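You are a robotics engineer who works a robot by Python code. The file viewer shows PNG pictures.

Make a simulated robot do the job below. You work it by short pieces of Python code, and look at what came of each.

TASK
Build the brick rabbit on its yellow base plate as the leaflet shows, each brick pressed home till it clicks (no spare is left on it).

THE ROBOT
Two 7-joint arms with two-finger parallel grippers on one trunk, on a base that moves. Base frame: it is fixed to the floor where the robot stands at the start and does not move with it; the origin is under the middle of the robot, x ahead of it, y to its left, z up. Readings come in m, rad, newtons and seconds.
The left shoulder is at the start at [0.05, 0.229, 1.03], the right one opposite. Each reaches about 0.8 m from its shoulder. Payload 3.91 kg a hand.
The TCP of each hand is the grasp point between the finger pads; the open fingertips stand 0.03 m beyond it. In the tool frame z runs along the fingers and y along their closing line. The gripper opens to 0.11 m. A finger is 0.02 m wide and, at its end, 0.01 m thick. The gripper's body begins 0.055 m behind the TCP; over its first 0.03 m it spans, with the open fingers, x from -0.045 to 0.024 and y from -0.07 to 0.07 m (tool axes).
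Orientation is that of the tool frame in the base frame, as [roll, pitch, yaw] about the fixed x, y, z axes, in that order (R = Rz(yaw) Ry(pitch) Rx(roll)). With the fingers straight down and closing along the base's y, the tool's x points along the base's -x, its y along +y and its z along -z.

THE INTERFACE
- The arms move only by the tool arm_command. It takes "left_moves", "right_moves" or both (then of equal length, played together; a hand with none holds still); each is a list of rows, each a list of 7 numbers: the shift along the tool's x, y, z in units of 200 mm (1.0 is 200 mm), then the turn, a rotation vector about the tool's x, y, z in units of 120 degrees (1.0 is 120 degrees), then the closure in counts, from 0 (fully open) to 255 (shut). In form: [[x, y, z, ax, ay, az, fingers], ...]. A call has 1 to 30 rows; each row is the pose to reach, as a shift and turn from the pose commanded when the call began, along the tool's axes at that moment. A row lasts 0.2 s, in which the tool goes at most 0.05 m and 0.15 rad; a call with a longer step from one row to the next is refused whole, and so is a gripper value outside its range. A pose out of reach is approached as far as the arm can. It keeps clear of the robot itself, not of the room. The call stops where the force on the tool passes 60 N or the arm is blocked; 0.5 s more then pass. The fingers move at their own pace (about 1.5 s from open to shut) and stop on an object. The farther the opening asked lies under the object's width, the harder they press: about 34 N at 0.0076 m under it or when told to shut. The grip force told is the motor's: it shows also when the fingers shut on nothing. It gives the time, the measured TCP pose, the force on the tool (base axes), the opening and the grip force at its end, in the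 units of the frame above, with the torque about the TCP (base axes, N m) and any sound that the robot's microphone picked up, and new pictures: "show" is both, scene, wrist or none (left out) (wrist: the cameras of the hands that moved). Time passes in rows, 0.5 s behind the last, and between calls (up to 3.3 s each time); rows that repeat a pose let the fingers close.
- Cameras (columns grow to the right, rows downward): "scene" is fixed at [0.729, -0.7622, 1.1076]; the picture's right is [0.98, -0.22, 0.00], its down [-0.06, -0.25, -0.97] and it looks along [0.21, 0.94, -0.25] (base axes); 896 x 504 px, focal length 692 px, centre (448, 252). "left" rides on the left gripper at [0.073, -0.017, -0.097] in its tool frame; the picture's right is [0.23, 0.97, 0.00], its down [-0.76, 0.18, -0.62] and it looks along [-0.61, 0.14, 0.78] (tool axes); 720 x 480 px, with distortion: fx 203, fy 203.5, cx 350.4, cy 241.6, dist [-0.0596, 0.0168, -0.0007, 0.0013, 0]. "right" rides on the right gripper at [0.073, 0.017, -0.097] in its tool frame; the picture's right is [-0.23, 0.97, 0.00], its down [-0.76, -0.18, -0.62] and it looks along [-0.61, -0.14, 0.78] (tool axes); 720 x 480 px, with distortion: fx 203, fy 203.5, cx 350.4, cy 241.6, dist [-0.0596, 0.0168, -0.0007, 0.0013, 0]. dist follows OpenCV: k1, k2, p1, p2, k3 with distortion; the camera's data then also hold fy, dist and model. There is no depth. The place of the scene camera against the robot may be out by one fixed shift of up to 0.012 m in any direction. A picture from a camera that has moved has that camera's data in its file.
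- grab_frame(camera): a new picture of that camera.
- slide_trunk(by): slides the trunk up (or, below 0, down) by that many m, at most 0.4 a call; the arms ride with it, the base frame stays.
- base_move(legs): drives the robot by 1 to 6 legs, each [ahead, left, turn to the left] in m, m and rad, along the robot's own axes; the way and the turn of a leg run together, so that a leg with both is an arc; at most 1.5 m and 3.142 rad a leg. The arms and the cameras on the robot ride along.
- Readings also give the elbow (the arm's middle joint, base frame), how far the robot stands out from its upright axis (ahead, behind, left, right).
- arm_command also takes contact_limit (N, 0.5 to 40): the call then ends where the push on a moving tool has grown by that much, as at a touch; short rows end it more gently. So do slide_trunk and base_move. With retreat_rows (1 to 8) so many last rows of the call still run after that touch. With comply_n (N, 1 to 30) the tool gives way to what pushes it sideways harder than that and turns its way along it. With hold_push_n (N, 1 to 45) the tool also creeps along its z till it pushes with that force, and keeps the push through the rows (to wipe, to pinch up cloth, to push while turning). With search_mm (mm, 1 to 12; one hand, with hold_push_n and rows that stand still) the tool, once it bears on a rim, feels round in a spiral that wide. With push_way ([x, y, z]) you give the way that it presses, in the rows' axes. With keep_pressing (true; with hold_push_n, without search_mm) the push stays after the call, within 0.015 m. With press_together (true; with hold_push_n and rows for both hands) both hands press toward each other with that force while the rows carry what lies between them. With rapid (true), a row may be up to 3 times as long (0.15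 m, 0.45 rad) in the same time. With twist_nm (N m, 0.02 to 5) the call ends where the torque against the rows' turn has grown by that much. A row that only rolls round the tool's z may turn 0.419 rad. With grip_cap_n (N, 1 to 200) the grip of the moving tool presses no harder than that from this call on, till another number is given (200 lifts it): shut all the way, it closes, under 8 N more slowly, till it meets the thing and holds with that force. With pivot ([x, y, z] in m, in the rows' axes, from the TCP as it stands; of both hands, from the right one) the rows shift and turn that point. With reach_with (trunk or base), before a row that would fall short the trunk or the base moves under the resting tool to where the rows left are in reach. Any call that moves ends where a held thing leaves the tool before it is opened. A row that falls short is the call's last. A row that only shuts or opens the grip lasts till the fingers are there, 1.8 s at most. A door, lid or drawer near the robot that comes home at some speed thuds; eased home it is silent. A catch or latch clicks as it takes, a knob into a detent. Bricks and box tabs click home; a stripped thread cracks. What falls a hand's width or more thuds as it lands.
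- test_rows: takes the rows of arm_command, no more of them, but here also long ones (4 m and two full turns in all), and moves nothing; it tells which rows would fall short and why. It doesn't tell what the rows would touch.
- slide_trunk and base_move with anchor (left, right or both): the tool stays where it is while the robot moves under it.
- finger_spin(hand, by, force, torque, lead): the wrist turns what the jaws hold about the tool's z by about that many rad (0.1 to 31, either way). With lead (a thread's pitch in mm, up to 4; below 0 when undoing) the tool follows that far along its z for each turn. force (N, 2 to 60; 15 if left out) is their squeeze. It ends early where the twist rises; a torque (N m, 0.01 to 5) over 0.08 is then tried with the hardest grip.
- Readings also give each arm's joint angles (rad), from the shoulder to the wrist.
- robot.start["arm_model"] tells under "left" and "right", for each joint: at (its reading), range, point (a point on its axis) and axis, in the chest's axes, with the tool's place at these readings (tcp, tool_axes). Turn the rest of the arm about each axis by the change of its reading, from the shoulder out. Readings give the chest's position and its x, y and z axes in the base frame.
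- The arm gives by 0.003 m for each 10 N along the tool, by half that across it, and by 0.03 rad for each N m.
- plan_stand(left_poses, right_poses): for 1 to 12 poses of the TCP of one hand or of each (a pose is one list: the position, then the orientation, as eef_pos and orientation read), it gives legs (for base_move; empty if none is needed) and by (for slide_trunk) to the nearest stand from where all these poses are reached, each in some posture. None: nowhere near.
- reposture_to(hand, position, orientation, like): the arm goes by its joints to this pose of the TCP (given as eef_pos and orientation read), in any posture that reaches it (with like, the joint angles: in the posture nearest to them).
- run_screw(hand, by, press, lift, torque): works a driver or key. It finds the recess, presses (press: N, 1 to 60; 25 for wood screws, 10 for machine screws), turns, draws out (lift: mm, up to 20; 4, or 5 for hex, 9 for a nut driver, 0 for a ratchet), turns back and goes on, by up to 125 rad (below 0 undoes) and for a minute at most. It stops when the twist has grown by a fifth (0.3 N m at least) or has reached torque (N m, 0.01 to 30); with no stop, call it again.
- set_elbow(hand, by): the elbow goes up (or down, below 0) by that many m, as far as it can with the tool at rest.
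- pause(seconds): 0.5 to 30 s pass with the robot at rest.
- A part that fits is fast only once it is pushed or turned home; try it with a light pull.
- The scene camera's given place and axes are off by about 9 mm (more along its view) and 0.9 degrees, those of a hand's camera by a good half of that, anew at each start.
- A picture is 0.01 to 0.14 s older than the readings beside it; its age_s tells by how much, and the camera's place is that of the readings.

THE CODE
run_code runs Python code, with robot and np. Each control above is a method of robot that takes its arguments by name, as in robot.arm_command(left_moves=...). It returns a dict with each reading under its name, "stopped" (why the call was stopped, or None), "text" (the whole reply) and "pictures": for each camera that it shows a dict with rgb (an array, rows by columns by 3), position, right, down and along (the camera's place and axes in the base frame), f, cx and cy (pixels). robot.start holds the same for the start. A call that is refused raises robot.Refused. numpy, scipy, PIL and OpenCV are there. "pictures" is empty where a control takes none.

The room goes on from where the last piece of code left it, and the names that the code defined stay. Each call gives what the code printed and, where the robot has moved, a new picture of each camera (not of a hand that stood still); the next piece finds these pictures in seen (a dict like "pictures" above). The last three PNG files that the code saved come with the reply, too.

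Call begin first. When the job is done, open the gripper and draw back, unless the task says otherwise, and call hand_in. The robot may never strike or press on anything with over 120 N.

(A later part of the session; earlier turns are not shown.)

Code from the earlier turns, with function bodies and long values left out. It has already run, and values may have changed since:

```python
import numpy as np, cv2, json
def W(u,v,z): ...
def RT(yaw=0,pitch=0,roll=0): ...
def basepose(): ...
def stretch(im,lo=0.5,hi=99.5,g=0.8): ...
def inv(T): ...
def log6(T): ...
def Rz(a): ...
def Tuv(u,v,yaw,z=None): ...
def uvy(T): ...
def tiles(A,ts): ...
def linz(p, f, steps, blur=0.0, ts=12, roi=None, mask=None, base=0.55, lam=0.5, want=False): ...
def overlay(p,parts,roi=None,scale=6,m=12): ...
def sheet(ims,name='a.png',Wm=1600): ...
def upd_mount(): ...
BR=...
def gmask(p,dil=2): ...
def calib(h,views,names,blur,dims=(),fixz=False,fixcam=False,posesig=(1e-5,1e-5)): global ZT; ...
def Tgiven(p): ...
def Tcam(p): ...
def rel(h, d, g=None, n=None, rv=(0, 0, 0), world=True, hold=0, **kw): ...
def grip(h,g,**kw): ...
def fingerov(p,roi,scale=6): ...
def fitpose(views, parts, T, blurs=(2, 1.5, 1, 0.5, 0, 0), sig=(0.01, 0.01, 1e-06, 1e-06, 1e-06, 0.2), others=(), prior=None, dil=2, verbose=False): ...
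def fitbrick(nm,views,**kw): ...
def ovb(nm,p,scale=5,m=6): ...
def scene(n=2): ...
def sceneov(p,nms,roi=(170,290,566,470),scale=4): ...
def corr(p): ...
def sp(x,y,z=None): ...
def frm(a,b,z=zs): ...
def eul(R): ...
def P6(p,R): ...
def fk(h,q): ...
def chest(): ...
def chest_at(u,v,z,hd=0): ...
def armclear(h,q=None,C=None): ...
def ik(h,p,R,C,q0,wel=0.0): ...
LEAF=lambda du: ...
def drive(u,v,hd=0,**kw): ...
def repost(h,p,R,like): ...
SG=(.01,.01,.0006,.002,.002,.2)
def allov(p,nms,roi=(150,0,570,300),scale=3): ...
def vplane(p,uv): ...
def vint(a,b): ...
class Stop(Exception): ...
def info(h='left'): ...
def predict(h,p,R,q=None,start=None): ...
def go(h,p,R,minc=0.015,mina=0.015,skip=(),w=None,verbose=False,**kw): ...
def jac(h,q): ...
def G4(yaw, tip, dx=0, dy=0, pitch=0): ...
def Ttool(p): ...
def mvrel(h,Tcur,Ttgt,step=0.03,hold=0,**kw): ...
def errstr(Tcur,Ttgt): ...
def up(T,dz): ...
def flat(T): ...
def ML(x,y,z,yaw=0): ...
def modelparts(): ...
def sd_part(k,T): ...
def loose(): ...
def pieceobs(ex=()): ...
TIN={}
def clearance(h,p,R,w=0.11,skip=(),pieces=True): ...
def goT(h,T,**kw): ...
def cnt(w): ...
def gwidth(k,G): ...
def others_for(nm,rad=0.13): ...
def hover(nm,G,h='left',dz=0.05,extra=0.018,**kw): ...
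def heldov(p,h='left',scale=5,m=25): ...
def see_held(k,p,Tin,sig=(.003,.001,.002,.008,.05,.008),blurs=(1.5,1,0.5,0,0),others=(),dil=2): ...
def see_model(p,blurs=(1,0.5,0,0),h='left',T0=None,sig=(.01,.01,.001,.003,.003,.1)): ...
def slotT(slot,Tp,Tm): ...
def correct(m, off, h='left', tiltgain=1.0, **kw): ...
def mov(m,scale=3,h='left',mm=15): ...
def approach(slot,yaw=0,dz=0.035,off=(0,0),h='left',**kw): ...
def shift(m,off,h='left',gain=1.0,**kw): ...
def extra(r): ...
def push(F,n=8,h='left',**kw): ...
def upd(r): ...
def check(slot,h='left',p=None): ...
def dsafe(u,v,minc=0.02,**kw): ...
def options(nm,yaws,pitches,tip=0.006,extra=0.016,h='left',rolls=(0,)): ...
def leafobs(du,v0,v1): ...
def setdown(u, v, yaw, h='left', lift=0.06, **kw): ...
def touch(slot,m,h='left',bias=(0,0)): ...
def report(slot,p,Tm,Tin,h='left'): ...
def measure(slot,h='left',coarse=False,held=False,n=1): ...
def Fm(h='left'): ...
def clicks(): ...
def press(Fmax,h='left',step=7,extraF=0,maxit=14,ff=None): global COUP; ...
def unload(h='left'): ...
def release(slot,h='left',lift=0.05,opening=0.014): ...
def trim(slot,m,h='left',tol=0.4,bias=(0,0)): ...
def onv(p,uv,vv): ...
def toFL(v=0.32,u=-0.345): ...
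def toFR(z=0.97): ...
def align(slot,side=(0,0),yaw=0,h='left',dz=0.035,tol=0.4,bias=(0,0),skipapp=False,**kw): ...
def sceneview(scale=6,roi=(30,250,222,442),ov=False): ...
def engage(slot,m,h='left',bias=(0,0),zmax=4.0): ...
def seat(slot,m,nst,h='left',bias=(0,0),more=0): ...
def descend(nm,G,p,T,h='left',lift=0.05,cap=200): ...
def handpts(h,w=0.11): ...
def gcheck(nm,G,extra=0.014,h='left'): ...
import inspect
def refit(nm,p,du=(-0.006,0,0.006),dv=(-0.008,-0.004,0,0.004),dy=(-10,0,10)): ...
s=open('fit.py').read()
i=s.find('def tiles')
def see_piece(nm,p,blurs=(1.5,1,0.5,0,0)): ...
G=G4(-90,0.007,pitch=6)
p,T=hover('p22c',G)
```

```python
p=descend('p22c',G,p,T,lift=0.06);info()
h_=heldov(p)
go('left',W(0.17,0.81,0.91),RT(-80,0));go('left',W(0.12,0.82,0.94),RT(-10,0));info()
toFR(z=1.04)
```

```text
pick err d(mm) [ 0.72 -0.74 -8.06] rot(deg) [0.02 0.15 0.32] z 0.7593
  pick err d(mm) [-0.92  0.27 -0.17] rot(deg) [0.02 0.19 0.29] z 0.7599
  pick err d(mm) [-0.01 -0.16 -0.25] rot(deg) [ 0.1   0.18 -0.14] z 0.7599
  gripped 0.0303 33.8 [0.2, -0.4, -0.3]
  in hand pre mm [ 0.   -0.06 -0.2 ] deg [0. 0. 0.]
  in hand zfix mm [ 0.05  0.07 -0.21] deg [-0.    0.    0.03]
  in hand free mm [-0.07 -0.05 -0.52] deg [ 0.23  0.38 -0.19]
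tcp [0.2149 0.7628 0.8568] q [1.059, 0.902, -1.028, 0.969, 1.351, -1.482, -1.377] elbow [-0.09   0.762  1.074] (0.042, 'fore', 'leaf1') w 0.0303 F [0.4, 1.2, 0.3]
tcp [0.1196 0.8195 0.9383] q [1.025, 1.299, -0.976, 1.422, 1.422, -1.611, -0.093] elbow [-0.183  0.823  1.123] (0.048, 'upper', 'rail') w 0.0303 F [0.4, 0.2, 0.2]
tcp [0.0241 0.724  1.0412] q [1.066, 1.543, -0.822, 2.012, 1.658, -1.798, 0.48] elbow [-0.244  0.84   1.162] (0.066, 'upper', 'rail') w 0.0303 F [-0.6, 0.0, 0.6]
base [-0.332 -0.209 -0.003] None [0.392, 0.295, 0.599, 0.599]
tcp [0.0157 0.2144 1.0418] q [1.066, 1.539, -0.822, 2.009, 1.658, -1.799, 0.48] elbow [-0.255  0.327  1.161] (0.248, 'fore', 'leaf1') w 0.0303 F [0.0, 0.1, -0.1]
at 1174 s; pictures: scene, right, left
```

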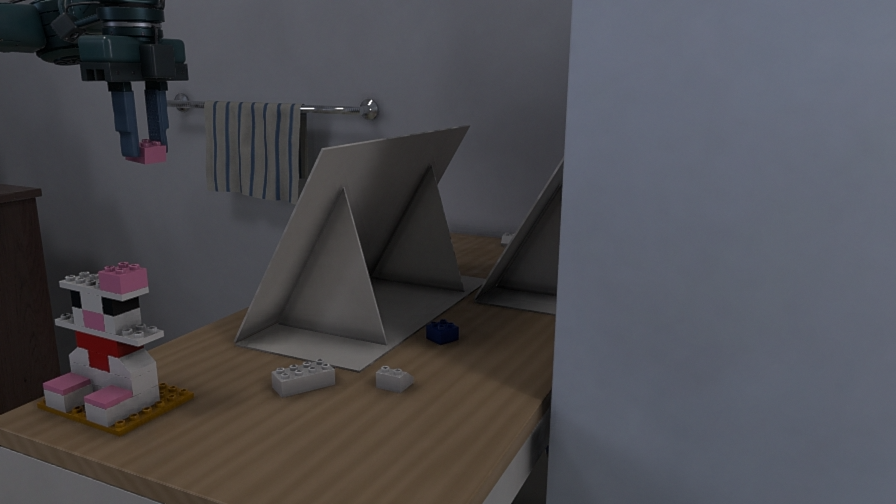

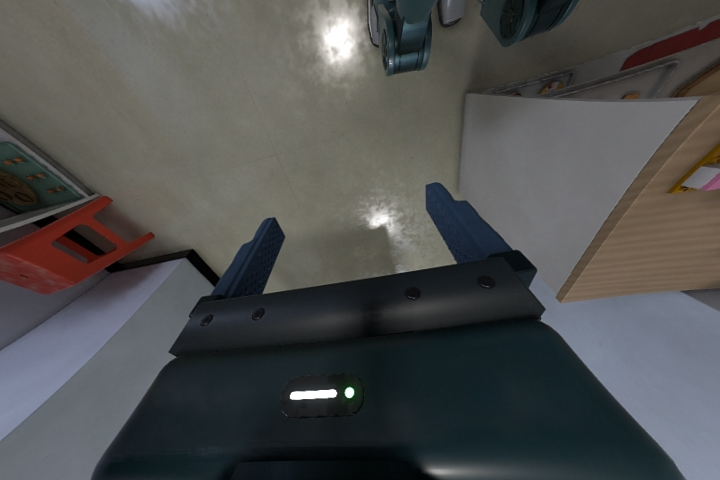

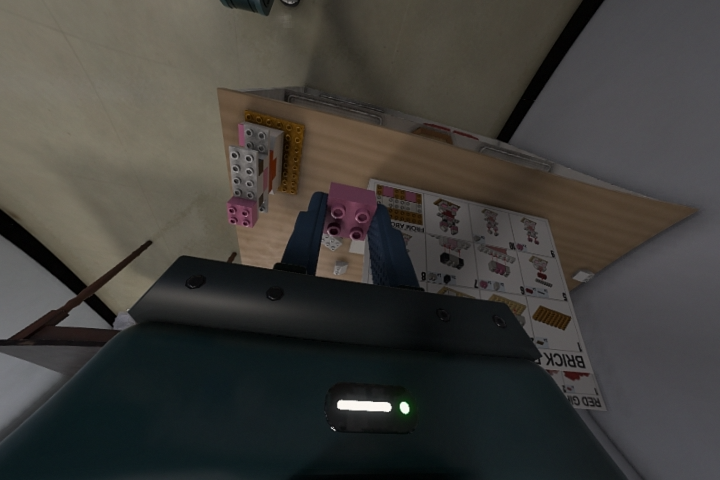

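```python
m=align('earL',side=0,dz=0.04,minc=0.008,bias=(0.45,0.2))
sheet([h_,mov(m),sceneview(4,(30,200,222,442))])
```

```text
piece-slot mm [ 0.29 -0.68 39.31] deg [-0.15  0.46 -0.19] slip [-0.01  0.    0.  ] | plate [ 0.0754  0.0901 -1.5949  0.7606] F [-0.1  0.1  0.2]
  piece-slot mm [-0.66 -0.33  7.8 ] deg [ 0.37 -0.4  -0.17] slip [-0.01  0.    0.  ] | plate [ 0.0739  0.0906 -1.6583  0.7608] F [ 0.2  0.4 -0.4]
  piece-slot mm [1.6  0.56 6.29] deg [ 0.34 -0.08 -0.17] slip [-0. -0.  0.] | plate [ 0.0749  0.0903 -1.6747  0.7603] F [-0.1 -0.2 -0.2]
  piece-slot mm [ 0.2  -0.23  6.18] deg [ 0.41 -0.08 -0.12] slip [-0.01 -0.   -0.  ] | plate [ 0.0754  0.0905 -1.6837  0.7603] F [ 0.  -0.3  0.2]
  piece-slot mm [-0.07 -0.27  5.32] deg [ 0.42 -0.21 -0.15] slip [-0.01  0.    0.  ] | plate [ 0.0758  0.0906 -1.6599  0.7614] F [-0.4 -0.  -0.4]
  piece-slot mm [ 0.06 -0.23  6.24] deg [ 0.46 -0.15 -0.1 ] slip [-0.01 -0.01 -0.  ] | plate [ 0.0747  0.0911 -1.6927  0.7612] F [ 0.2  0.2 -0.1]
at 1182 s; pictures: scene, left, a.png
```

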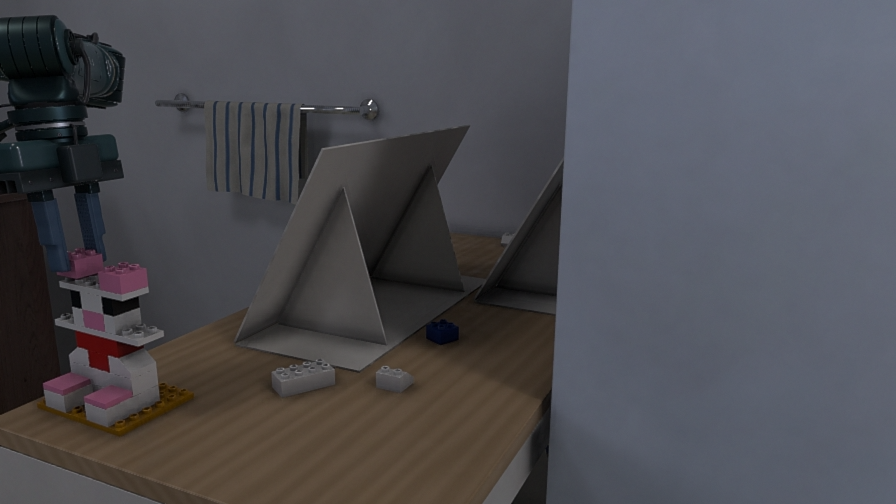

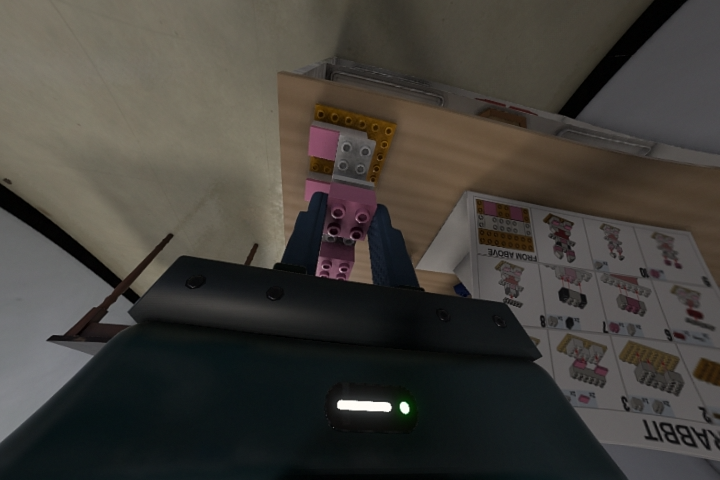

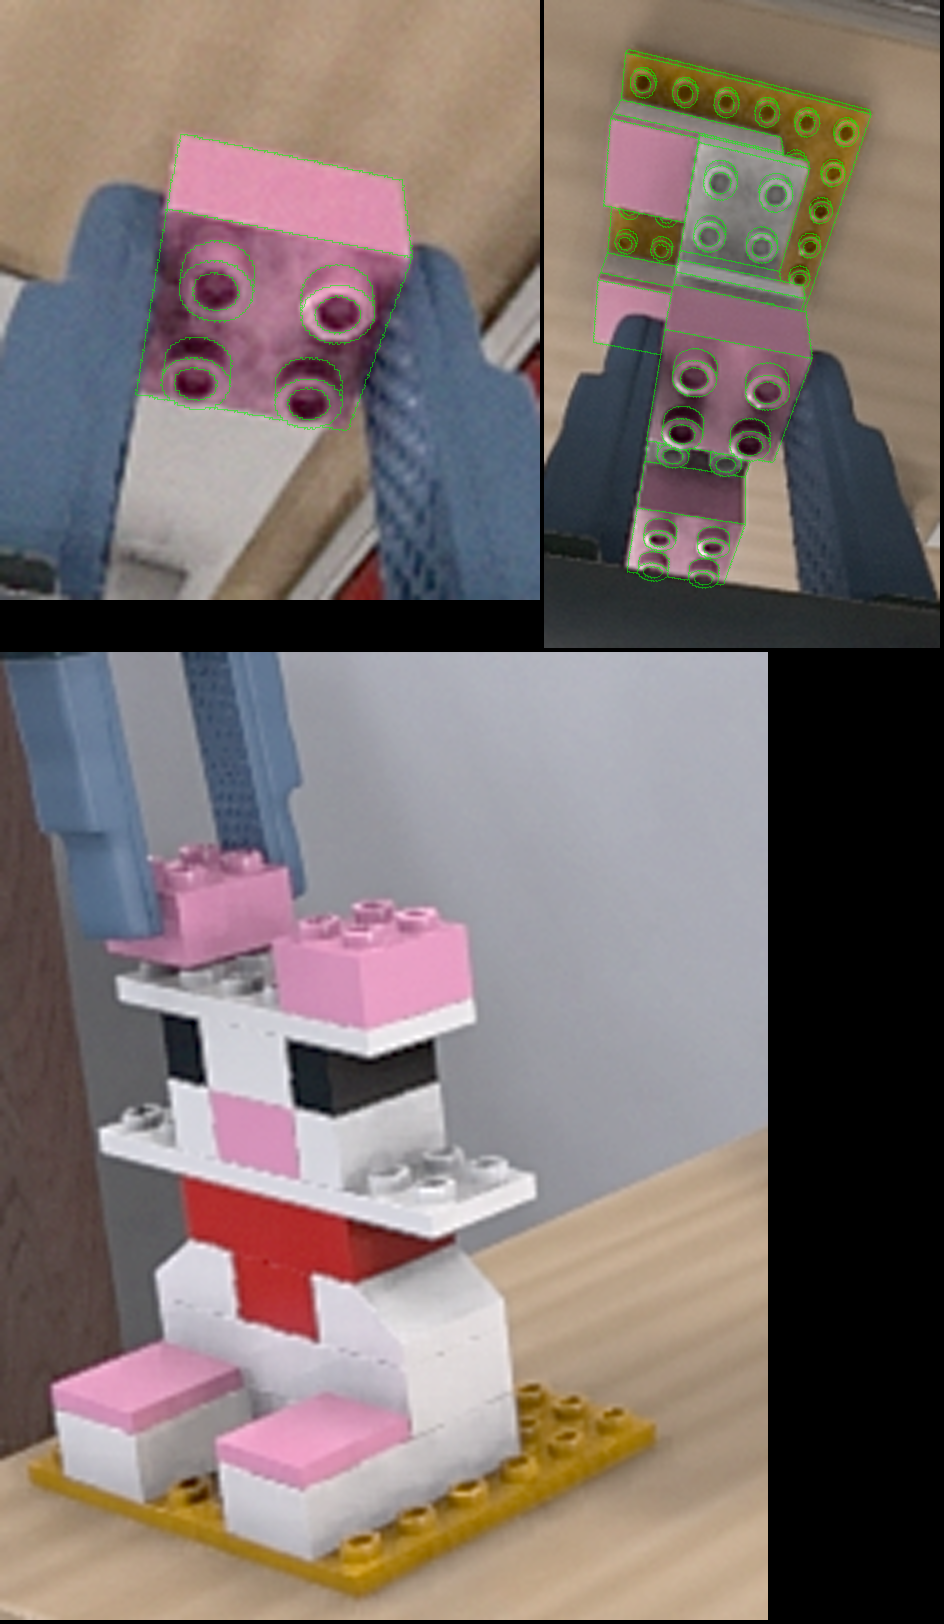

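```python
m=seat('earL',m,4,bias=(0.45,0.25))
sheet([mov(m),sceneview(4,(30,200,222,442))])
```

```text
STOP stopped in row 9 (left hand): the force on the tool changed by as much as was asked; the c [0.4, 0.3, 0.4]
  piece-slot mm [0.62 0.52 2.5 ] deg [ 0.41 -0.35 -0.06] slip [-0.02 -0.    0.  ] | plate [ 0.0746  0.0905 -1.6855  0.7605] F [0.  0.1 0.6]
   F [-0.4 -0.6  4.3] T [ 0.    0.01 -0.02] dz 0.4 cmd [ 0.   0.  -1.8]
   F [-0.5 -0.1  6.4] T [ 0.02  0.01 -0.01] dz 0.2 cmd [-0.  -0.1 -3.6]
   F [-0.7  0.  10.9] T [ 0.    0.04 -0.03] dz -0.8 cmd [-0.  -0.1 -5.4]
   F [-1.1  0.1  9.9] T [ 0.02  0.   -0.04] dz -2.7 cmd [-0.  -0.1 -7.2]
  >> heard: click
   F [-1.3  0.7 13.1] T [-0.04  0.05 -0.01] dz -3.1 cmd [-0.2 -0.1 -9. ]
  piece-slot mm [ 0.61  0.74 -0.68] deg [ 0.13 -0.69 -0.07] slip [-0.01 -0.01 -0.  ] | plate [ 0.0748  0.0914 -1.6943  0.7606] F [-1.3  0.4 13.2]
at 1192 s; pictures: scene, left, a.png
```

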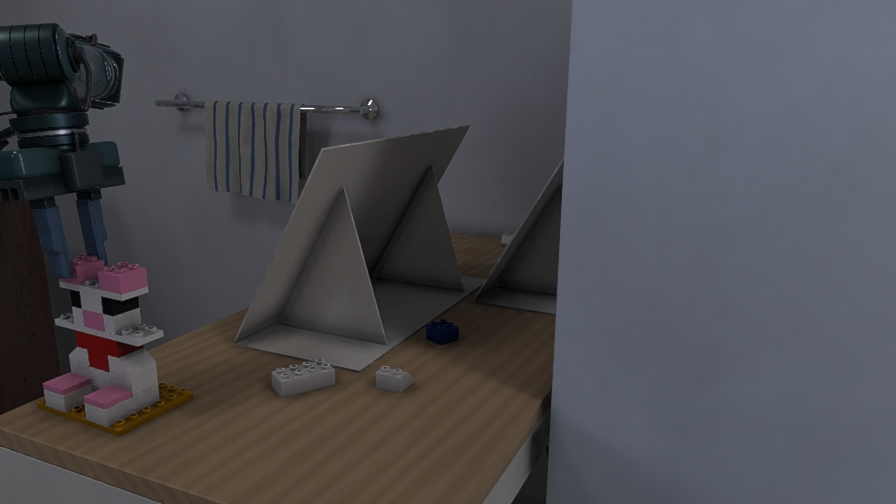

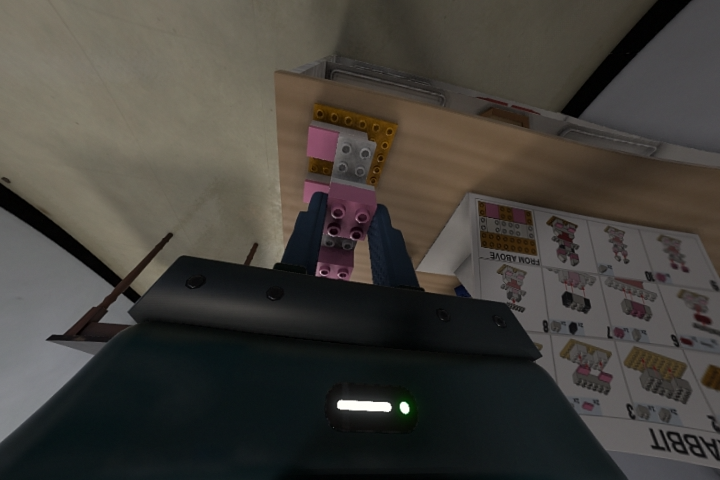

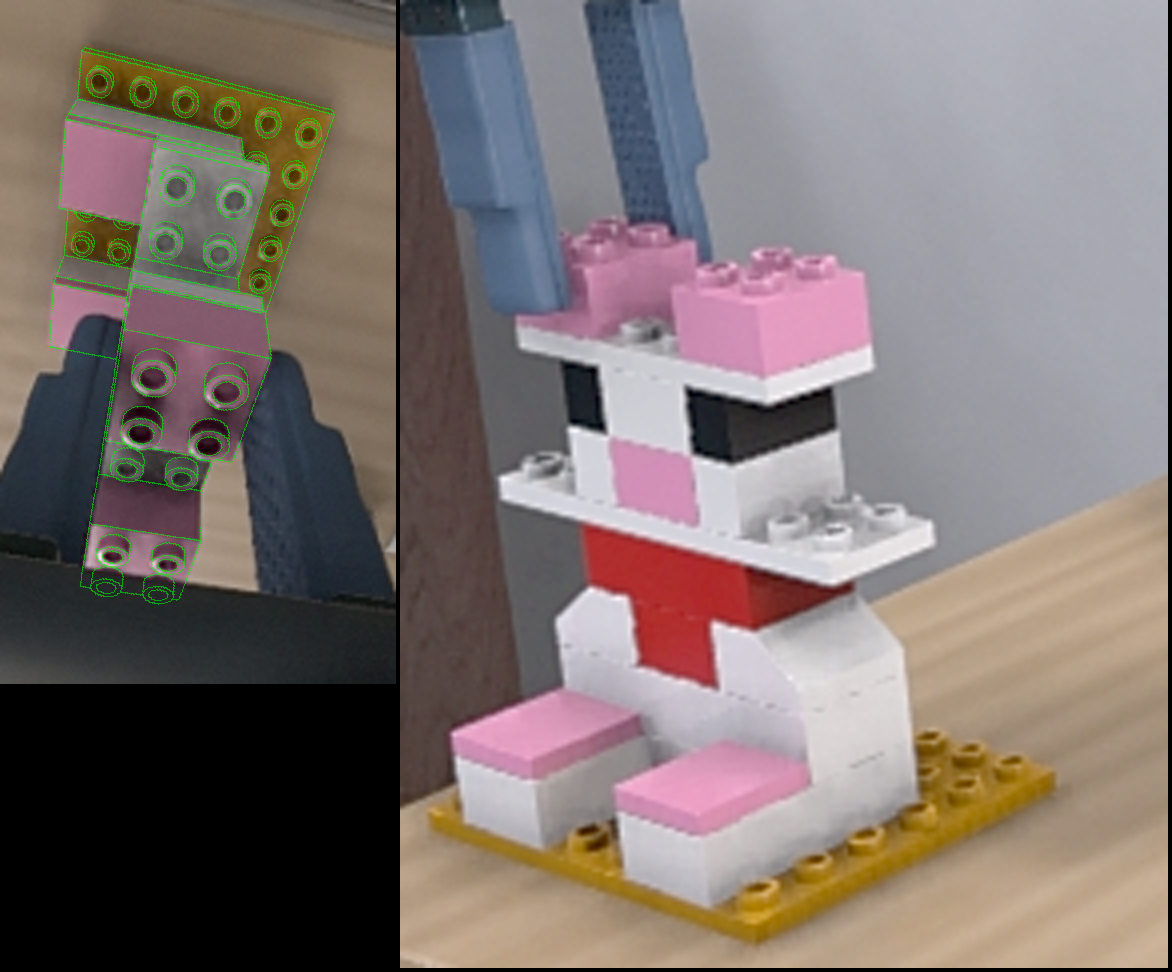

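```python
m=release('earL',lift=0.07)
go('left',W(0.02,0.13,1.04),RT(0,0));info()
a=sceneview(4,(30,200,222,442))
dsafe(-0.33,-0.365);dsafe(0.09,-0.39);info();print(basepose())
go('left',W(0.37,0.12,0.97),RT(60,0));info()
options('wsc',(0,),(0,5,8,12),tip=0.005)
sheet([a])
```

```text
unloaded [ 0.5 -0.2  0.5]
  opened 0.0466 [-0.7, 0.1, -0.2]
  seated check earL mm [-0.74 -0.53  2.38] deg [-0.96  1.68 -0.54] plate [ 0.0747  0.0908 -1.9143  0.7616]
tcp [0.0184 0.13   1.0412] q [1.089, 1.328, -0.785, 2.143, 1.642, -1.892, 0.782] elbow [-0.198  0.312  1.134] (0.272, 'fore', 'leaf1') w 0.0466 F [-0.3, 0.5, -0.1]
base [-0.33  -0.367  0.112] None [0.399, 0.295, 0.595, 0.6]
base [ 0.09  -0.392  0.169] None [0.398, 0.295, 0.595, 0.599]
tcp [ 0.4403 -0.048   1.0416] q [1.089, 1.326, -0.785, 2.143, 1.642, -1.892, 0.784] elbow [0.226 0.139 1.133] (0.11, 'upper', 'leaf1') w 0.0466 F [-1.0, 0.7, -0.1]
[ 0.09   -0.3925  0.1691]
tcp [0.3709 0.1207 0.97  ] q [0.862, 1.916, -1.051, 2.002, 1.709, -1.337, 1.18] elbow [0.081 0.136 1.227] (0.168, 'fore', 'leaf1') w 0.0466 F [-0.1, -0.2, 0.2]
wsc yaw 0 (90) pitch 0 (0.0153, 'f', 'leaf1') (0.0153, 'f', 'leaf1') (0.003, 'fore', 'leaf1') [ 0.74  1.71 -1.52  1.39  1.88 -0.84  1.12] every row is in reach
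wsc yaw 0 (90) pitch 5 (0.0154, 'f', 'leaf1') (0.0154, 'f', 'leaf1') (0.013, 'fore', 'leaf1') [ 0.72  1.73 -1.51  1.47  1.72 -0.79  1.28] every row is in reach
wsc yaw 0 (90) pitch 8 (0.0154, 'f', 'leaf1') (0.0154, 'f', 'leaf1') (0.02, 'fore', 'leaf1') [ 0.71  1.74 -1.5   1.52  1.61 -0.77  1.39] every row is in reach
wsc yaw 0 (90) pitch 12 (0.0155, 'f', 'leaf1') (0.0155, 'f', 'leaf1') (0.03, 'fore', 'leaf1') [ 0.69  1.75 -1.49  1.58  1.46 -0.75  1.54] every row is in reach
at 1208 s; pictures: scene, right, left, a.png
```

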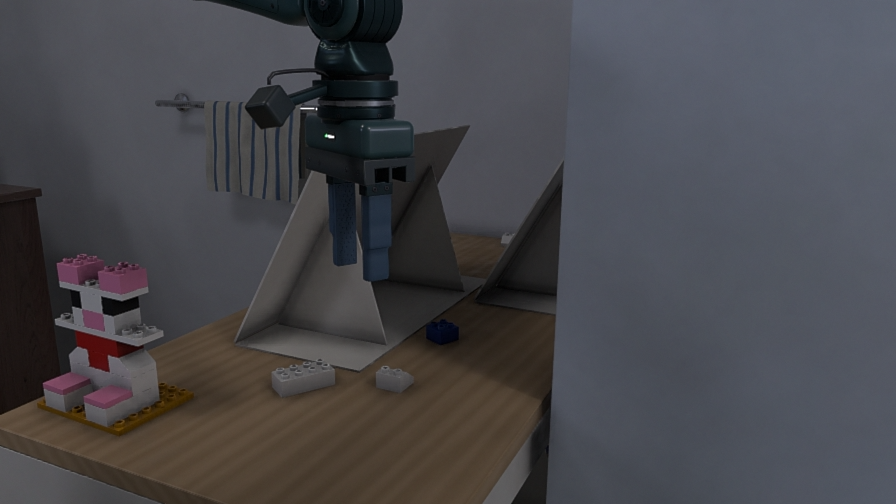

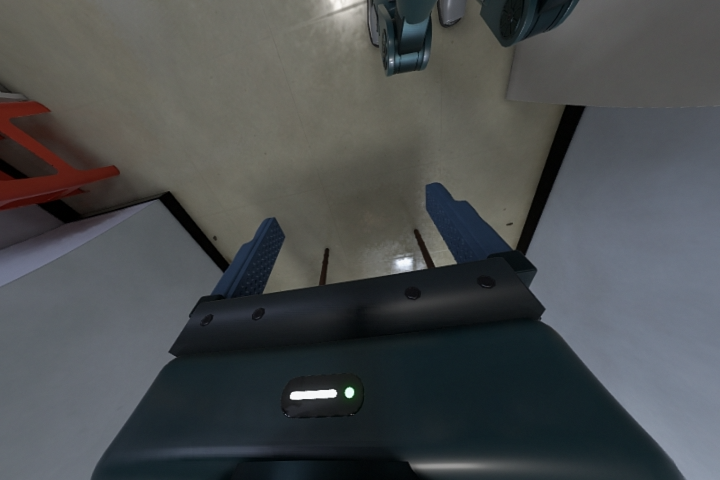

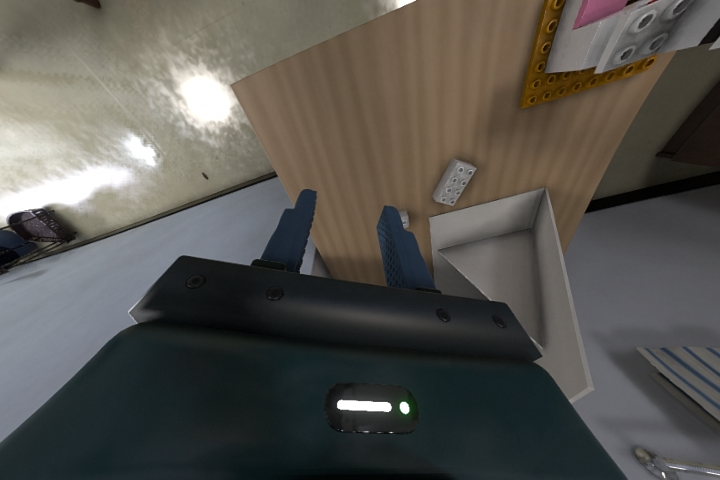

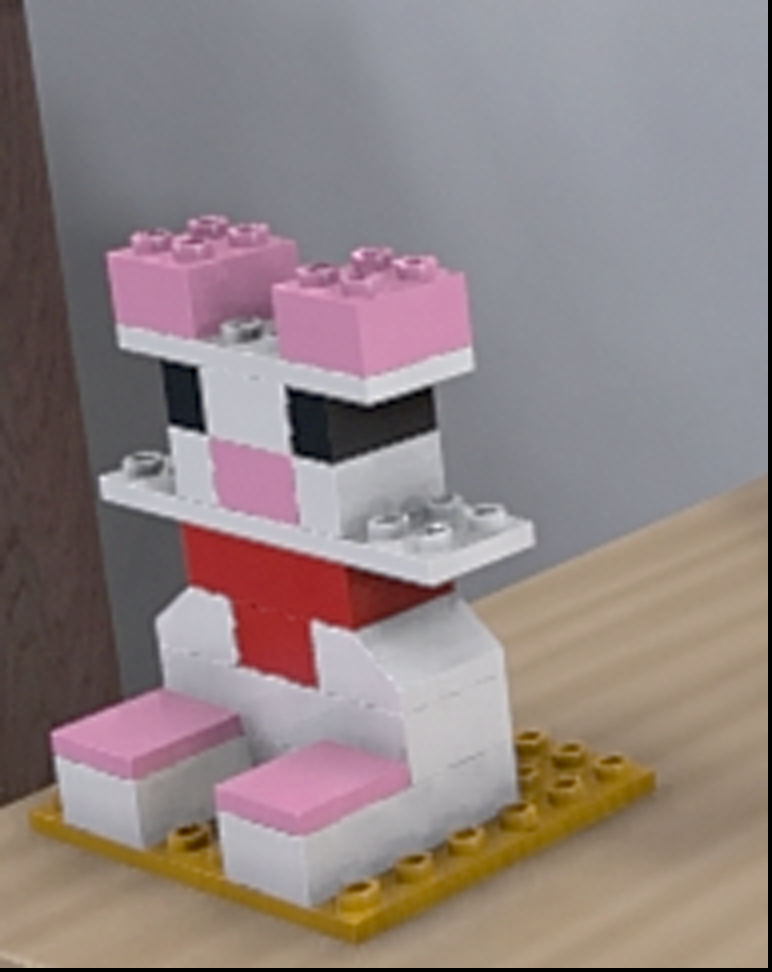

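```python
dsafe(0.14,-0.47);info()
go('left',W(0.345,0.17,0.93),RT(89,0));info()
options('wsc',(0,),(0,5,8),tip=0.005)
G=G4(0,0.005,dx=-0.002,pitch=5)
gcheck('wsc',G)
p,T=hover('wsc',G,extra=0.016,minc=0.012);info()
sheet([overlay(p,[(BR['wsc'][0],0,inv(Tcam(p))@T)],scale=6,m=20)])
```

```text
base [ 0.14  -0.464  0.112] None [0.343, 0.295, 0.582, 0.6]
tcp [0.4203 0.0431 0.97  ] q [0.86, 1.915, -1.051, 2.002, 1.707, -1.339, 1.178] elbow [0.124 0.06  1.227] (0.217, 'fore', 'back') w 0.0466 F [-0.6, 0.1, -0.5]
tcp [0.3444 0.1698 0.9278] q [0.84, 2.033, -1.342, 1.676, 1.855, -1.112, 1.164] elbow [0.102 0.05  1.245] (0.126, 'fore', 'leaf1') w 0.0466 F [0.1, -0.3, -0.3]
wsc yaw 0 (90) pitch 0 (0.0153, 'f', 'leaf1') (0.0153, 'f', 'leaf1') (0.024, 'fore', 'leaf1') [ 0.86  1.67 -1.74  1.05  2.18 -0.89  0.71] every row is in reach
wsc yaw 0 (90) pitch 5 (0.0154, 'f', 'leaf1') (0.0154, 'f', 'leaf1') (0.034, 'fore', 'leaf1') [ 0.84  1.72 -1.72  1.17  2.03 -0.79  0.85] every row is in reach
wsc yaw 0 (90) pitch 8 (0.0154, 'f', 'leaf1') (0.0154, 'f', 'leaf1') (0.04, 'fore', 'leaf1') [ 0.82  1.74 -1.7   1.23  1.93 -0.73  0.95] every row is in reach
wsc toolyaw 90 (0.0165, 'f', 'leaf1') (0.0441, 'wrist', 'leaf1') (0.035, 'fore', 'leaf1') every row is in reach
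grasp clearance (0.0155, 'f', 'leaf1')
wsc was [ 0.3212  0.2639 89.6056  0.76  ] now [ 0.323   0.2634 89.3002  0.7594]
tcp [0.3218 0.2582 0.8461] q [0.836, 1.829, -1.581, 1.274, 1.939, -0.906, 0.908] elbow [0.145 0.067 1.204] (0.038, 'fore', 'leaf1') w 0.0476 F [-0.4, 0.8, 0.3]
at 1213 s; pictures: scene, right, left, a.png
```

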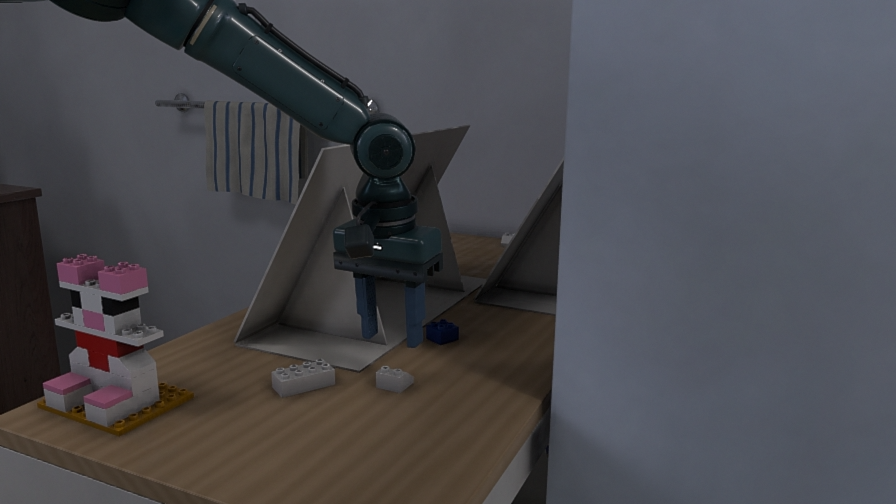

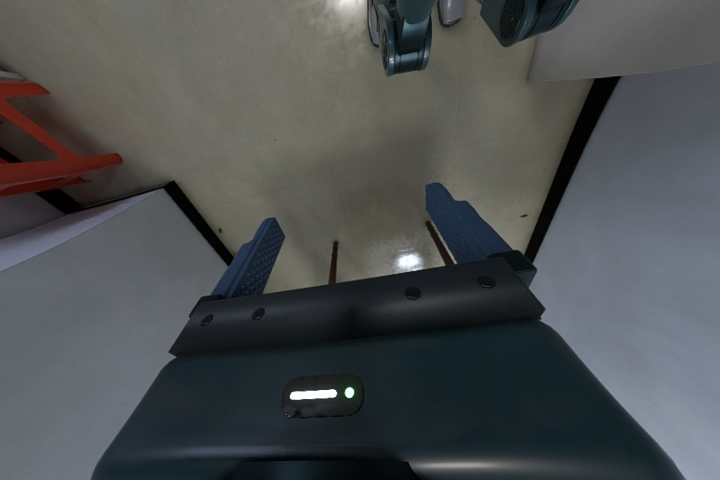

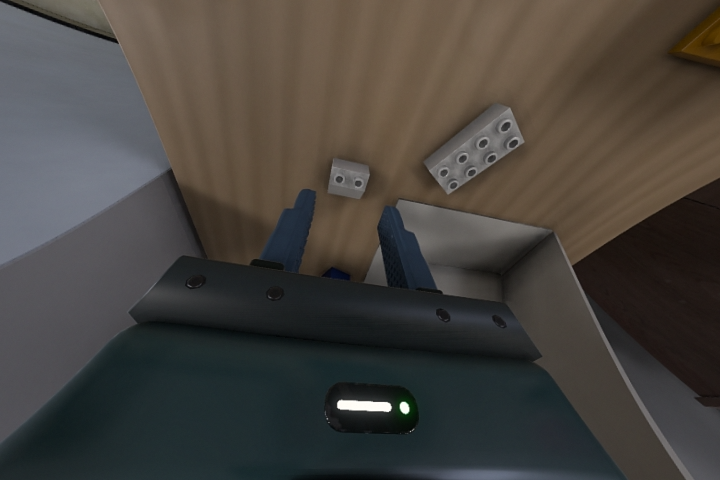

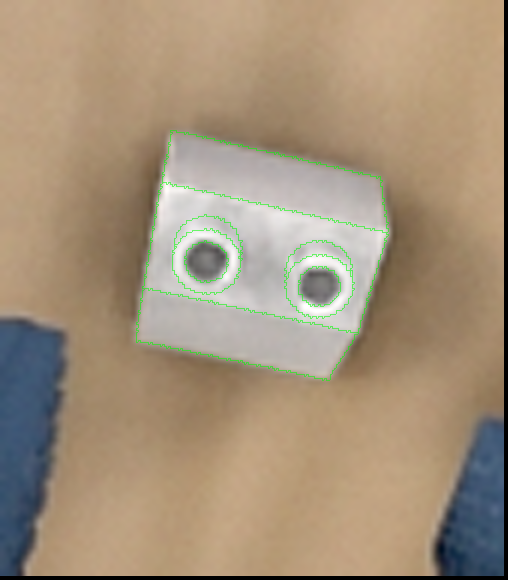

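```python
p=descend('wsc',G,p,T,lift=0.06);info()
h_=heldov(p)
go('left',W(0.35,0.17,0.94),RT(80,0));info()
go('left',W(0.44,0.0,1.05),RT(10,0));info()
b=basepose();go('left',W(b[0]+0.35,b[1]+0.38,1.055),RT(0,0));info()
dsafe(-0.335,-0.37);dsafe(-0.335,-0.21);info();print(basepose())
m=align('tipR',side=0,dz=0.04,minc=0.008,bias=(0.5,0.3))
sheet([h_,mov(m),sceneview(4,(30,200,222,442))])
```

```text
pick err d(mm) [-1.09  0.11 -7.86] rot(deg) [-0.2   0.05 -0.06] z 0.7596
  pick err d(mm) [0.45 0.16 0.03] rot(deg) [-0.21  0.07 -0.17] z 0.7601
  gripped 0.0305 34.1 [0.4, 0.2, -0.7]
  in hand pre mm [ 0.04  0.   -0.05] deg [0. 0. 0.]
  in hand zfix mm [ 0.17  0.02 -0.04] deg [ 0.   -0.   -0.01]
  in hand free mm [ 0.06 -0.28 -0.26] deg [-0.71  0.89 -0.59]
tcp [0.3218 0.2593 0.8553] q [0.822, 1.848, -1.555, 1.288, 1.934, -0.911, 0.906] elbow [0.14  0.065 1.204] (0.039, 'fore', 'leaf1') w 0.0305 F [-0.1, 0.3, 0.5]
tcp [0.3486 0.1703 0.9418] q [0.878, 2.03, -1.319, 1.665, 1.847, -1.175, 1.011] elbow [0.1   0.052 1.242] (0.134, 'fore', 'leaf1') w 0.0305 F [0.6, -0.1, 0.0]
tcp [0.4406 0.0006 1.0486] q [0.911, 1.815, -0.759, 2.037, 1.78, -1.649, 0.457] elbow [0.151 0.066 1.208] (0.224, 'upper', 'leaf1') w 0.0305 F [0.1, -0.4, -0.3]
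tcp [ 0.4901 -0.0857  1.0563] q [0.951, 1.381, -0.609, 2.068, 1.639, -1.936, 0.641] elbow [0.257 0.064 1.141] (0.173, 'upper', 'leaf1') w 0.0305 F [-0.7, 0.3, -0.9]
base [-0.336 -0.373  0.169] None [0.401, 0.295, 0.598, 0.599]
base [-0.331 -0.21   0.112] None [0.4, 0.295, 0.6, 0.598]
tcp [0.0159 0.1713 1.0543] q [0.951, 1.382, -0.609, 2.066, 1.639, -1.934, 0.637] elbow [-0.218  0.323  1.139] (0.267, 'fore', 'leaf1') w 0.0305 F [0.5, -0.3, 0.2]
[-0.3313 -0.2097  0.1118]
  piece-slot mm [ 1.68 -0.65 40.19] deg [ 0.36 -0.01 -0.27] slip [ 0.14 -0.13  0.  ] | plate [ 0.0738  0.092  -1.6391  0.7604] F [ 0.2 -0.   0.2]
  piece-slot mm [0.6  0.89 7.1 ] deg [-0.23  0.58  0.09] slip [ 0.14 -0.16  0.  ] | plate [ 0.075   0.091  -2.0489  0.7615] F [-0.  -0.2 -0. ]
  piece-slot mm [0.41 0.49 5.68] deg [-0.5   0.3   0.14] slip [ 0.14 -0.16  0.  ] | plate [ 0.0748  0.0915 -2.0836  0.7616] F [-0.4  0.1 -0.1]
at 1234 s; pictures: scene, right, left, a.png
```

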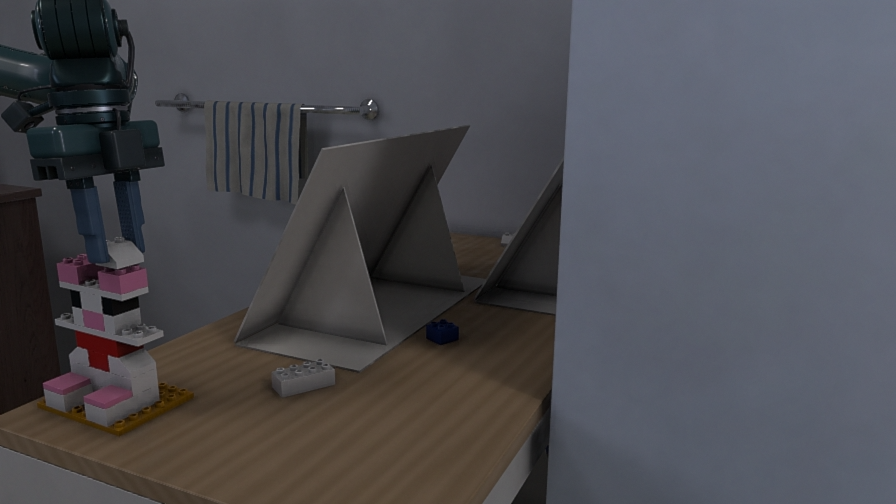

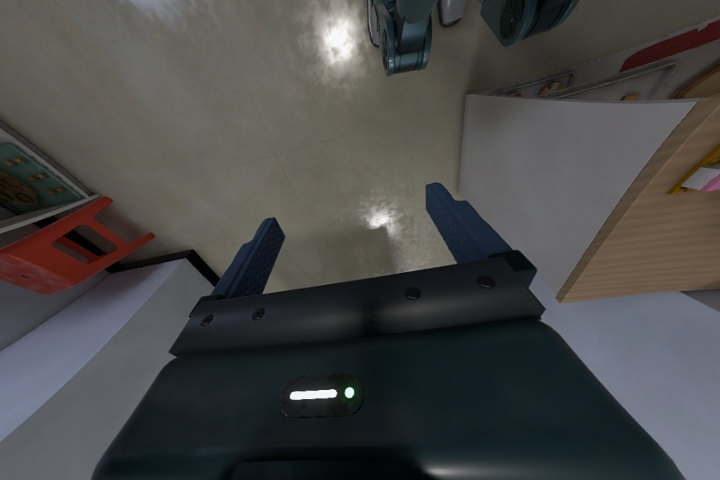

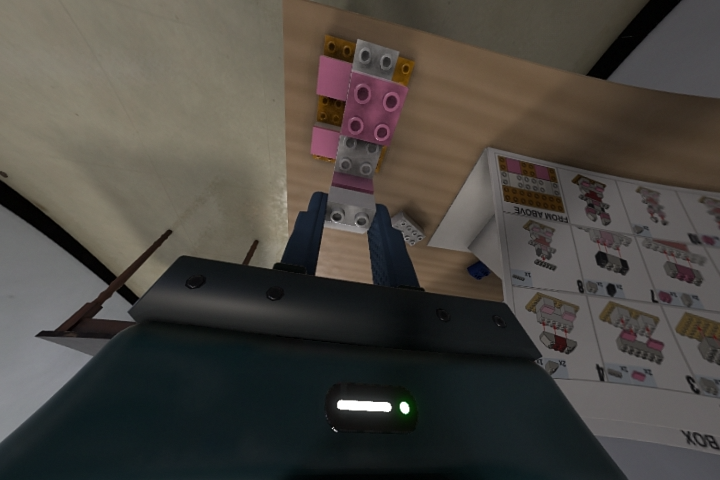

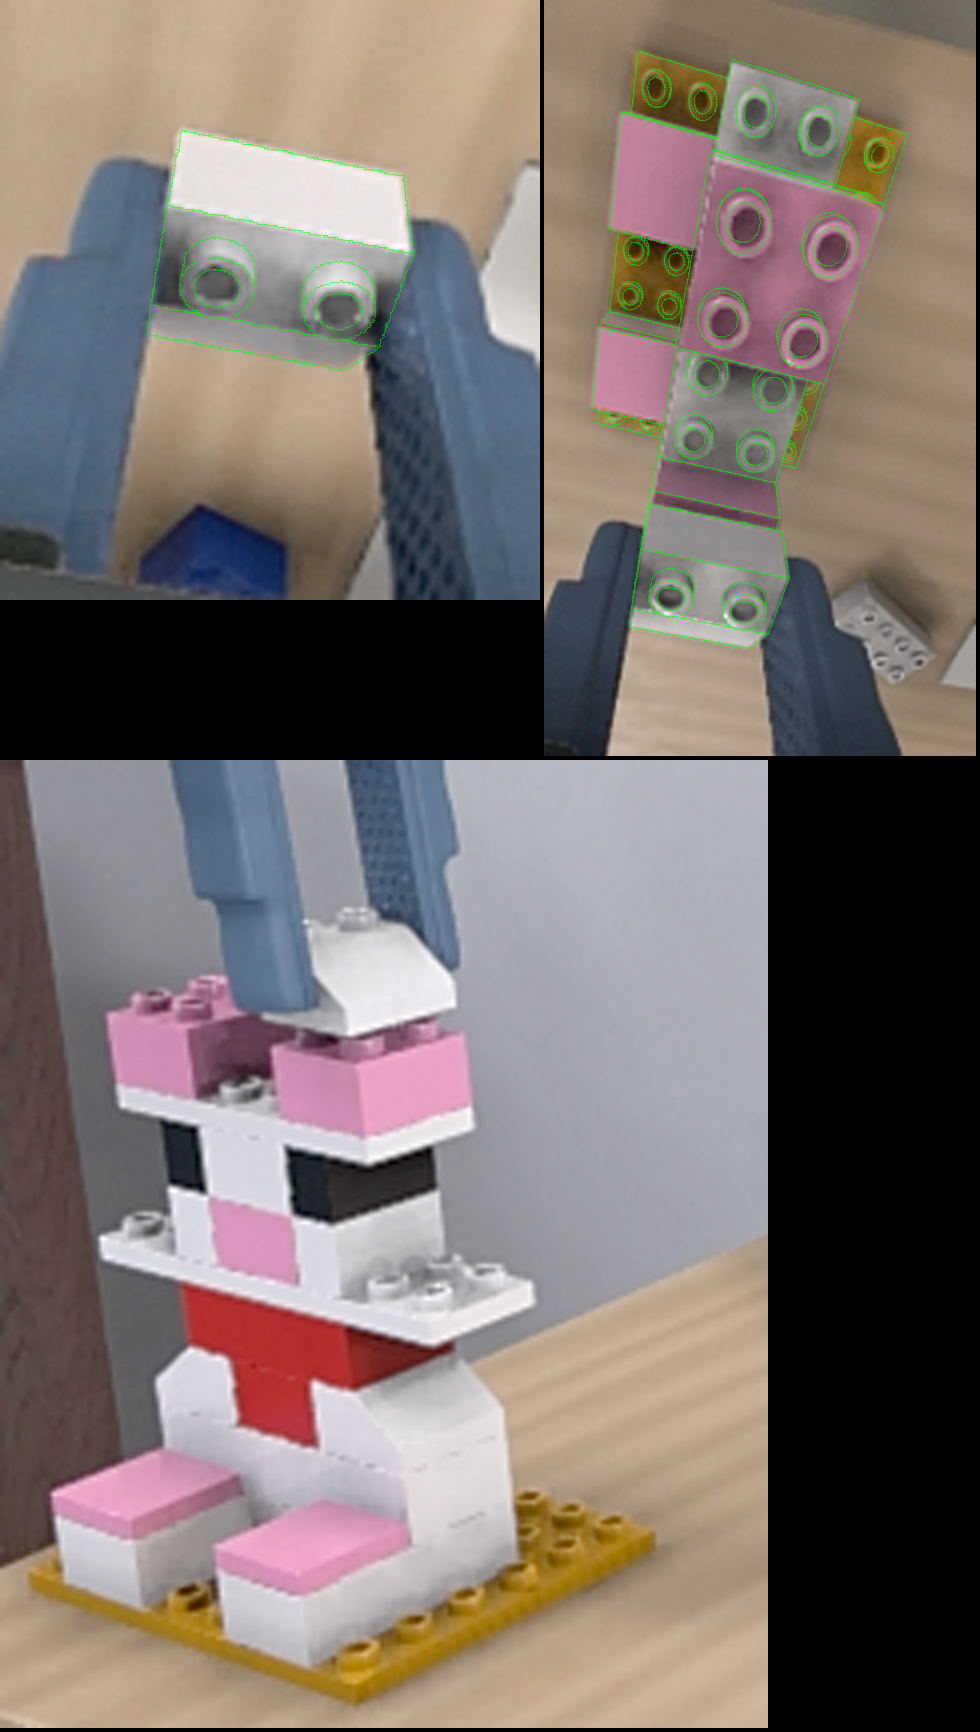

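```python
m=seat('tipR',m,4,bias=(0.5,0.35))
sheet([mov(m),sceneview(4,(30,200,222,442))])
```

```text
STOP stopped in row 8 (left hand): the force on the tool changed by as much as was asked; the c [0.2, 0.4, 0.9]
  piece-slot mm [0.91 0.26 2.56] deg [-0.38  0.47  0.16] slip [ 0.12 -0.15  0.  ] | plate [ 0.0749  0.0919 -2.0827  0.7623] F [0.2 0.1 0.5]
   F [ 0.5 -1.1  3.9] T [-0.03 -0.04  0.01] dz -0.1 cmd [ 0.   0.  -1.8]
   F [-0.8  0.1  7.4] T [ 0.04 -0.03  0.02] dz -0.2 cmd [ 0.1 -0.1 -3.6]
   F [-1.2  0.7  9.6] T [0.07 0.01 0.05] dz -0.3 cmd [-0.  -0.1 -5.4]
   F [-1.4  0.5 13.6] T [ 0.1  -0.02  0.04] dz -0.4 cmd [-0.2 -0.  -7.2]
   F [-0.5 -0.3 17.3] T [ 0.11 -0.01  0.  ] dz -0.4 cmd [-0.3  0.  -9. ]
   F [ 0.1  1.1 19.2] T [0.16 0.01 0.02] dz -0.4 cmd [-0.3  0.  -9.7]
  piece-slot mm [1.07 0.3  2.19] deg [ 0.04 -0.14  0.33] slip [ 0.12 -0.15  0.  ] | plate [ 0.0749  0.0917 -2.1821  0.7622] F [ 0.1  1.1 19.2]
  did not sink; retry
   unloaded [ 0.6 -0.9  2.4]
  piece-slot mm [1.24 0.07 4.37] deg [-0.29  0.51  0.23] slip [ 0.13 -0.14  0.  ] | plate [ 0.075   0.0917 -2.1795  0.7624] F [-0.4 -0.1  0. ]
  piece-slot mm [-0.09 -0.06  6.47] deg [-0.45  0.18  0.11] slip [ 0.12 -0.13  0.  ] | plate [ 0.0744  0.0919 -1.999   0.7614] F [-0.2  0.1  0.1]
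  piece-slot mm [ 0.56 -0.13  6.23] deg [-0.23  0.3   0.19] slip [ 0.14 -0.13  0.  ] | plate [ 0.0744  0.0911 -2.0843  0.7611] F [ 0.4  0.1 -0.3]
  piece-slot mm [0.51 0.25 6.14] deg [-0.49  0.3   0.1 ] slip [ 0.12 -0.14  0.  ] | plate [ 0.0743  0.0915 -1.996   0.7611] F [ 0.2 -0.2 -0.5]
  STOP stopped in row 8 (left hand): the force on the tool changed by as much as was asked; the c [-1.4, 0.4, 0.1]
  piece-slot mm [ 1.22 -0.11  3.19] deg [-0.04  0.63  0.3 ] slip [ 0.1  -0.13  0.  ] | plate [ 0.0751  0.0901 -2.2218  0.7621] F [ 0.3 -0.1  0.2]
   F [-0.5  0.2  4.2] T [-0.04 -0.02  0.01] dz -0.2 cmd [ 0.   0.  -1.8]
   F [-1.1  1.   8.2] T [-0.04 -0.06  0.  ] dz -0.3 cmd [ 0.   0.  -3.6]
   F [-1.4  0.7 10.1] T [-0.03 -0.05  0.  ] dz -0.3 cmd [-0.1  0.1 -5.4]
   F [-0.9  0.6 14. ] T [-0.01  0.02  0.  ] dz -0.3 cmd [-0.3  0.2 -7.2]
   F [-0.8 -0.1 17.2] T [-0.05 -0.   -0.01] dz -0.4 cmd [-0.4  0.3 -8.9]
   F [-1.3  0.6 19.2] T [-0.06  0.03 -0.02] dz -0.4 cmd [-0.5  0.2 -9.6]
  piece-slot mm [1.03 0.22 2.53] deg [-0.2  -0.02  0.28] slip [ 0.1  -0.14  0.  ] | plate [ 0.0752  0.0902 -2.1725  0.7622] F [-1.6  1.2 19.3]
  did not sink; retry
   unloaded [0.3 0.3 2.6]
  piece-slot mm [0.36 0.64 5.08] deg [-0.32  0.45  0.24] slip [ 0.11 -0.15  0.  ] | plate [ 0.0748  0.0911 -2.0756  0.7615] F [-0.   0.3  0. ]
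  STOP stopped in row 7 (left hand): the force on the tool changed by as much as was asked; the c [-1.4, -0.4, -0.5]
  piece-slot mm [0.72 0.44 2.55] deg [-0.24  0.53  0.24] slip [ 0.09 -0.14  0.  ] | plate [ 0.0751  0.0915 -2.0591  0.7621] F [ 0.  -0.1  0.2]
   F [-0.3  0.4  4. ] T [-0.05 -0.08  0.03] dz -0.1 cmd [ 0.   0.  -1.8]
   F [-0.7  0.4  8.4] T [-0.04 -0.03  0.01] dz -0.2 cmd [ 0.   0.  -3.6]
   F [-1.2  0.9 10.2] T [-0.06 -0.01  0.01] dz -0.2 cmd [-0.1  0.  -5.4]
   F [-0.3 -0.2 14.1] T [-0.06 -0.02  0.  ] dz -0.2 cmd [-0.2  0.1 -7.2]
   F [-0.3 -0.5 17.6] T [-0.06 -0.02  0.  ] dz -0.3 cmd [-0.2  0.1 -8.9]
   F [-0.9 -0.5 19. ] T [-0.09 -0.02  0.01] dz -0.3 cmd [-0.2  0.1 -9.4]
  piece-slot mm [0.92 0.3  2.5 ] deg [-0.28 -0.04  0.3 ] slip [ 0.09 -0.14 -0.  ] | plate [ 0.0748  0.0914 -2.2359  0.7621] F [-1.   0.  19.4]
  did not sink; retry
   unloaded [0.1 0.1 2.2]
  piece-slot mm [-0.06  0.16  4.16] deg [-0.27  0.27  0.14] slip [ 0.11 -0.14  0.  ] | plate [ 0.0748  0.091  -2.0694  0.7613] F [-0.1 -0.1 -0.4]
  piece-slot mm [0.06 0.42 5.29] deg [-0.31  0.33  0.2 ] slip [ 0.11 -0.14  0.  ] | plate [ 0.075   0.0916 -2.1261  0.7614] F [0.2 0.4 0. ]
  piece-slot mm [1.43 0.63 6.37] deg [-0.16  0.55  0.3 ] slip [ 0.12 -0.14  0.  ] | plate [ 0.0758  0.0902 -2.2231  0.7618] F [0.2 0.4 0.1]
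  piece-slot mm [0.05 0.52 6.51] deg [-0.48  0.31  0.17] slip [ 0.12 -0.14  0.  ] | plate [ 0.0747  0.0912 -2.0816  0.7617] F [-0.3  0.1  0.1]
  piece-slot mm [0.04 0.48 6.43] deg [-0.49  0.26  0.13] slip [ 0.12 -0.14  0.  ] | plate [ 0.0746  0.0913 -2.0478  0.7618] F [-0.3  0.1 -0.2]
Traceback (most recent call last):
  File "code141", line 1, in <module>
    m=seat('tipR',m,4,bias=(0.5,0.35))
  File "code85", line 26, in seat
    raise Stop('could not seat')
Stop: could not seat
at 1290 s; pictures: scene
```

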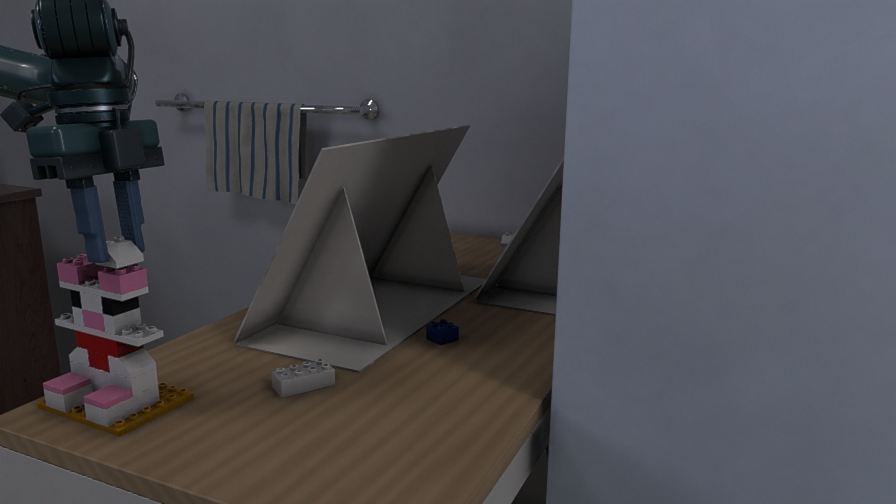

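```python
m=measure('tipR',n=4)
p=m['p'];Tm=m['Tm']
Tf=see_held(BR['wsc'][0],p,TIN['left'],sig=(.003,.002,.002,.03,.05,.02),blurs=(1,0.5,0.5,0,0,0),others=[(k,g,Tm@Tl) for k,g,Tl in modelparts()])
e=log6(inv(TIN['left'])@Tf);print('free held',e[:3]*1000,np.degrees(e[3:]))
z=cv2.resize(stretch(p['rgb'][150:245,310:395],0,100,0.7),None,fx=9,fy=9,interpolation=cv2.INTER_CUBIC)
Ci=inv(Tcam(p));parts=[(k,i,Ci@Tm@Tl) for i,(k,g,Tl) in enumerate(modelparts())]+[(BR['wsc'][0],30,Ci@m['Tp'])]
o=overlay(p,parts,roi=(310,150,394,246),scale=9)
sheet([z,o,sceneview(11,(50,225,160,305))])
```

```text
  piece-slot mm [-0.02  0.39  6.49] deg [-0.46  0.23  0.13] slip [ 0.12 -0.14  0.  ] | plate [ 0.0746  0.0913 -2.042   0.7617] F [ 0.5  0.4 -0. ]
free held [-0.1936 -0.014   0.2846] [ 0.4374 -0.479   0.0697]
at 1290 s; pictures: scene, a.png
```

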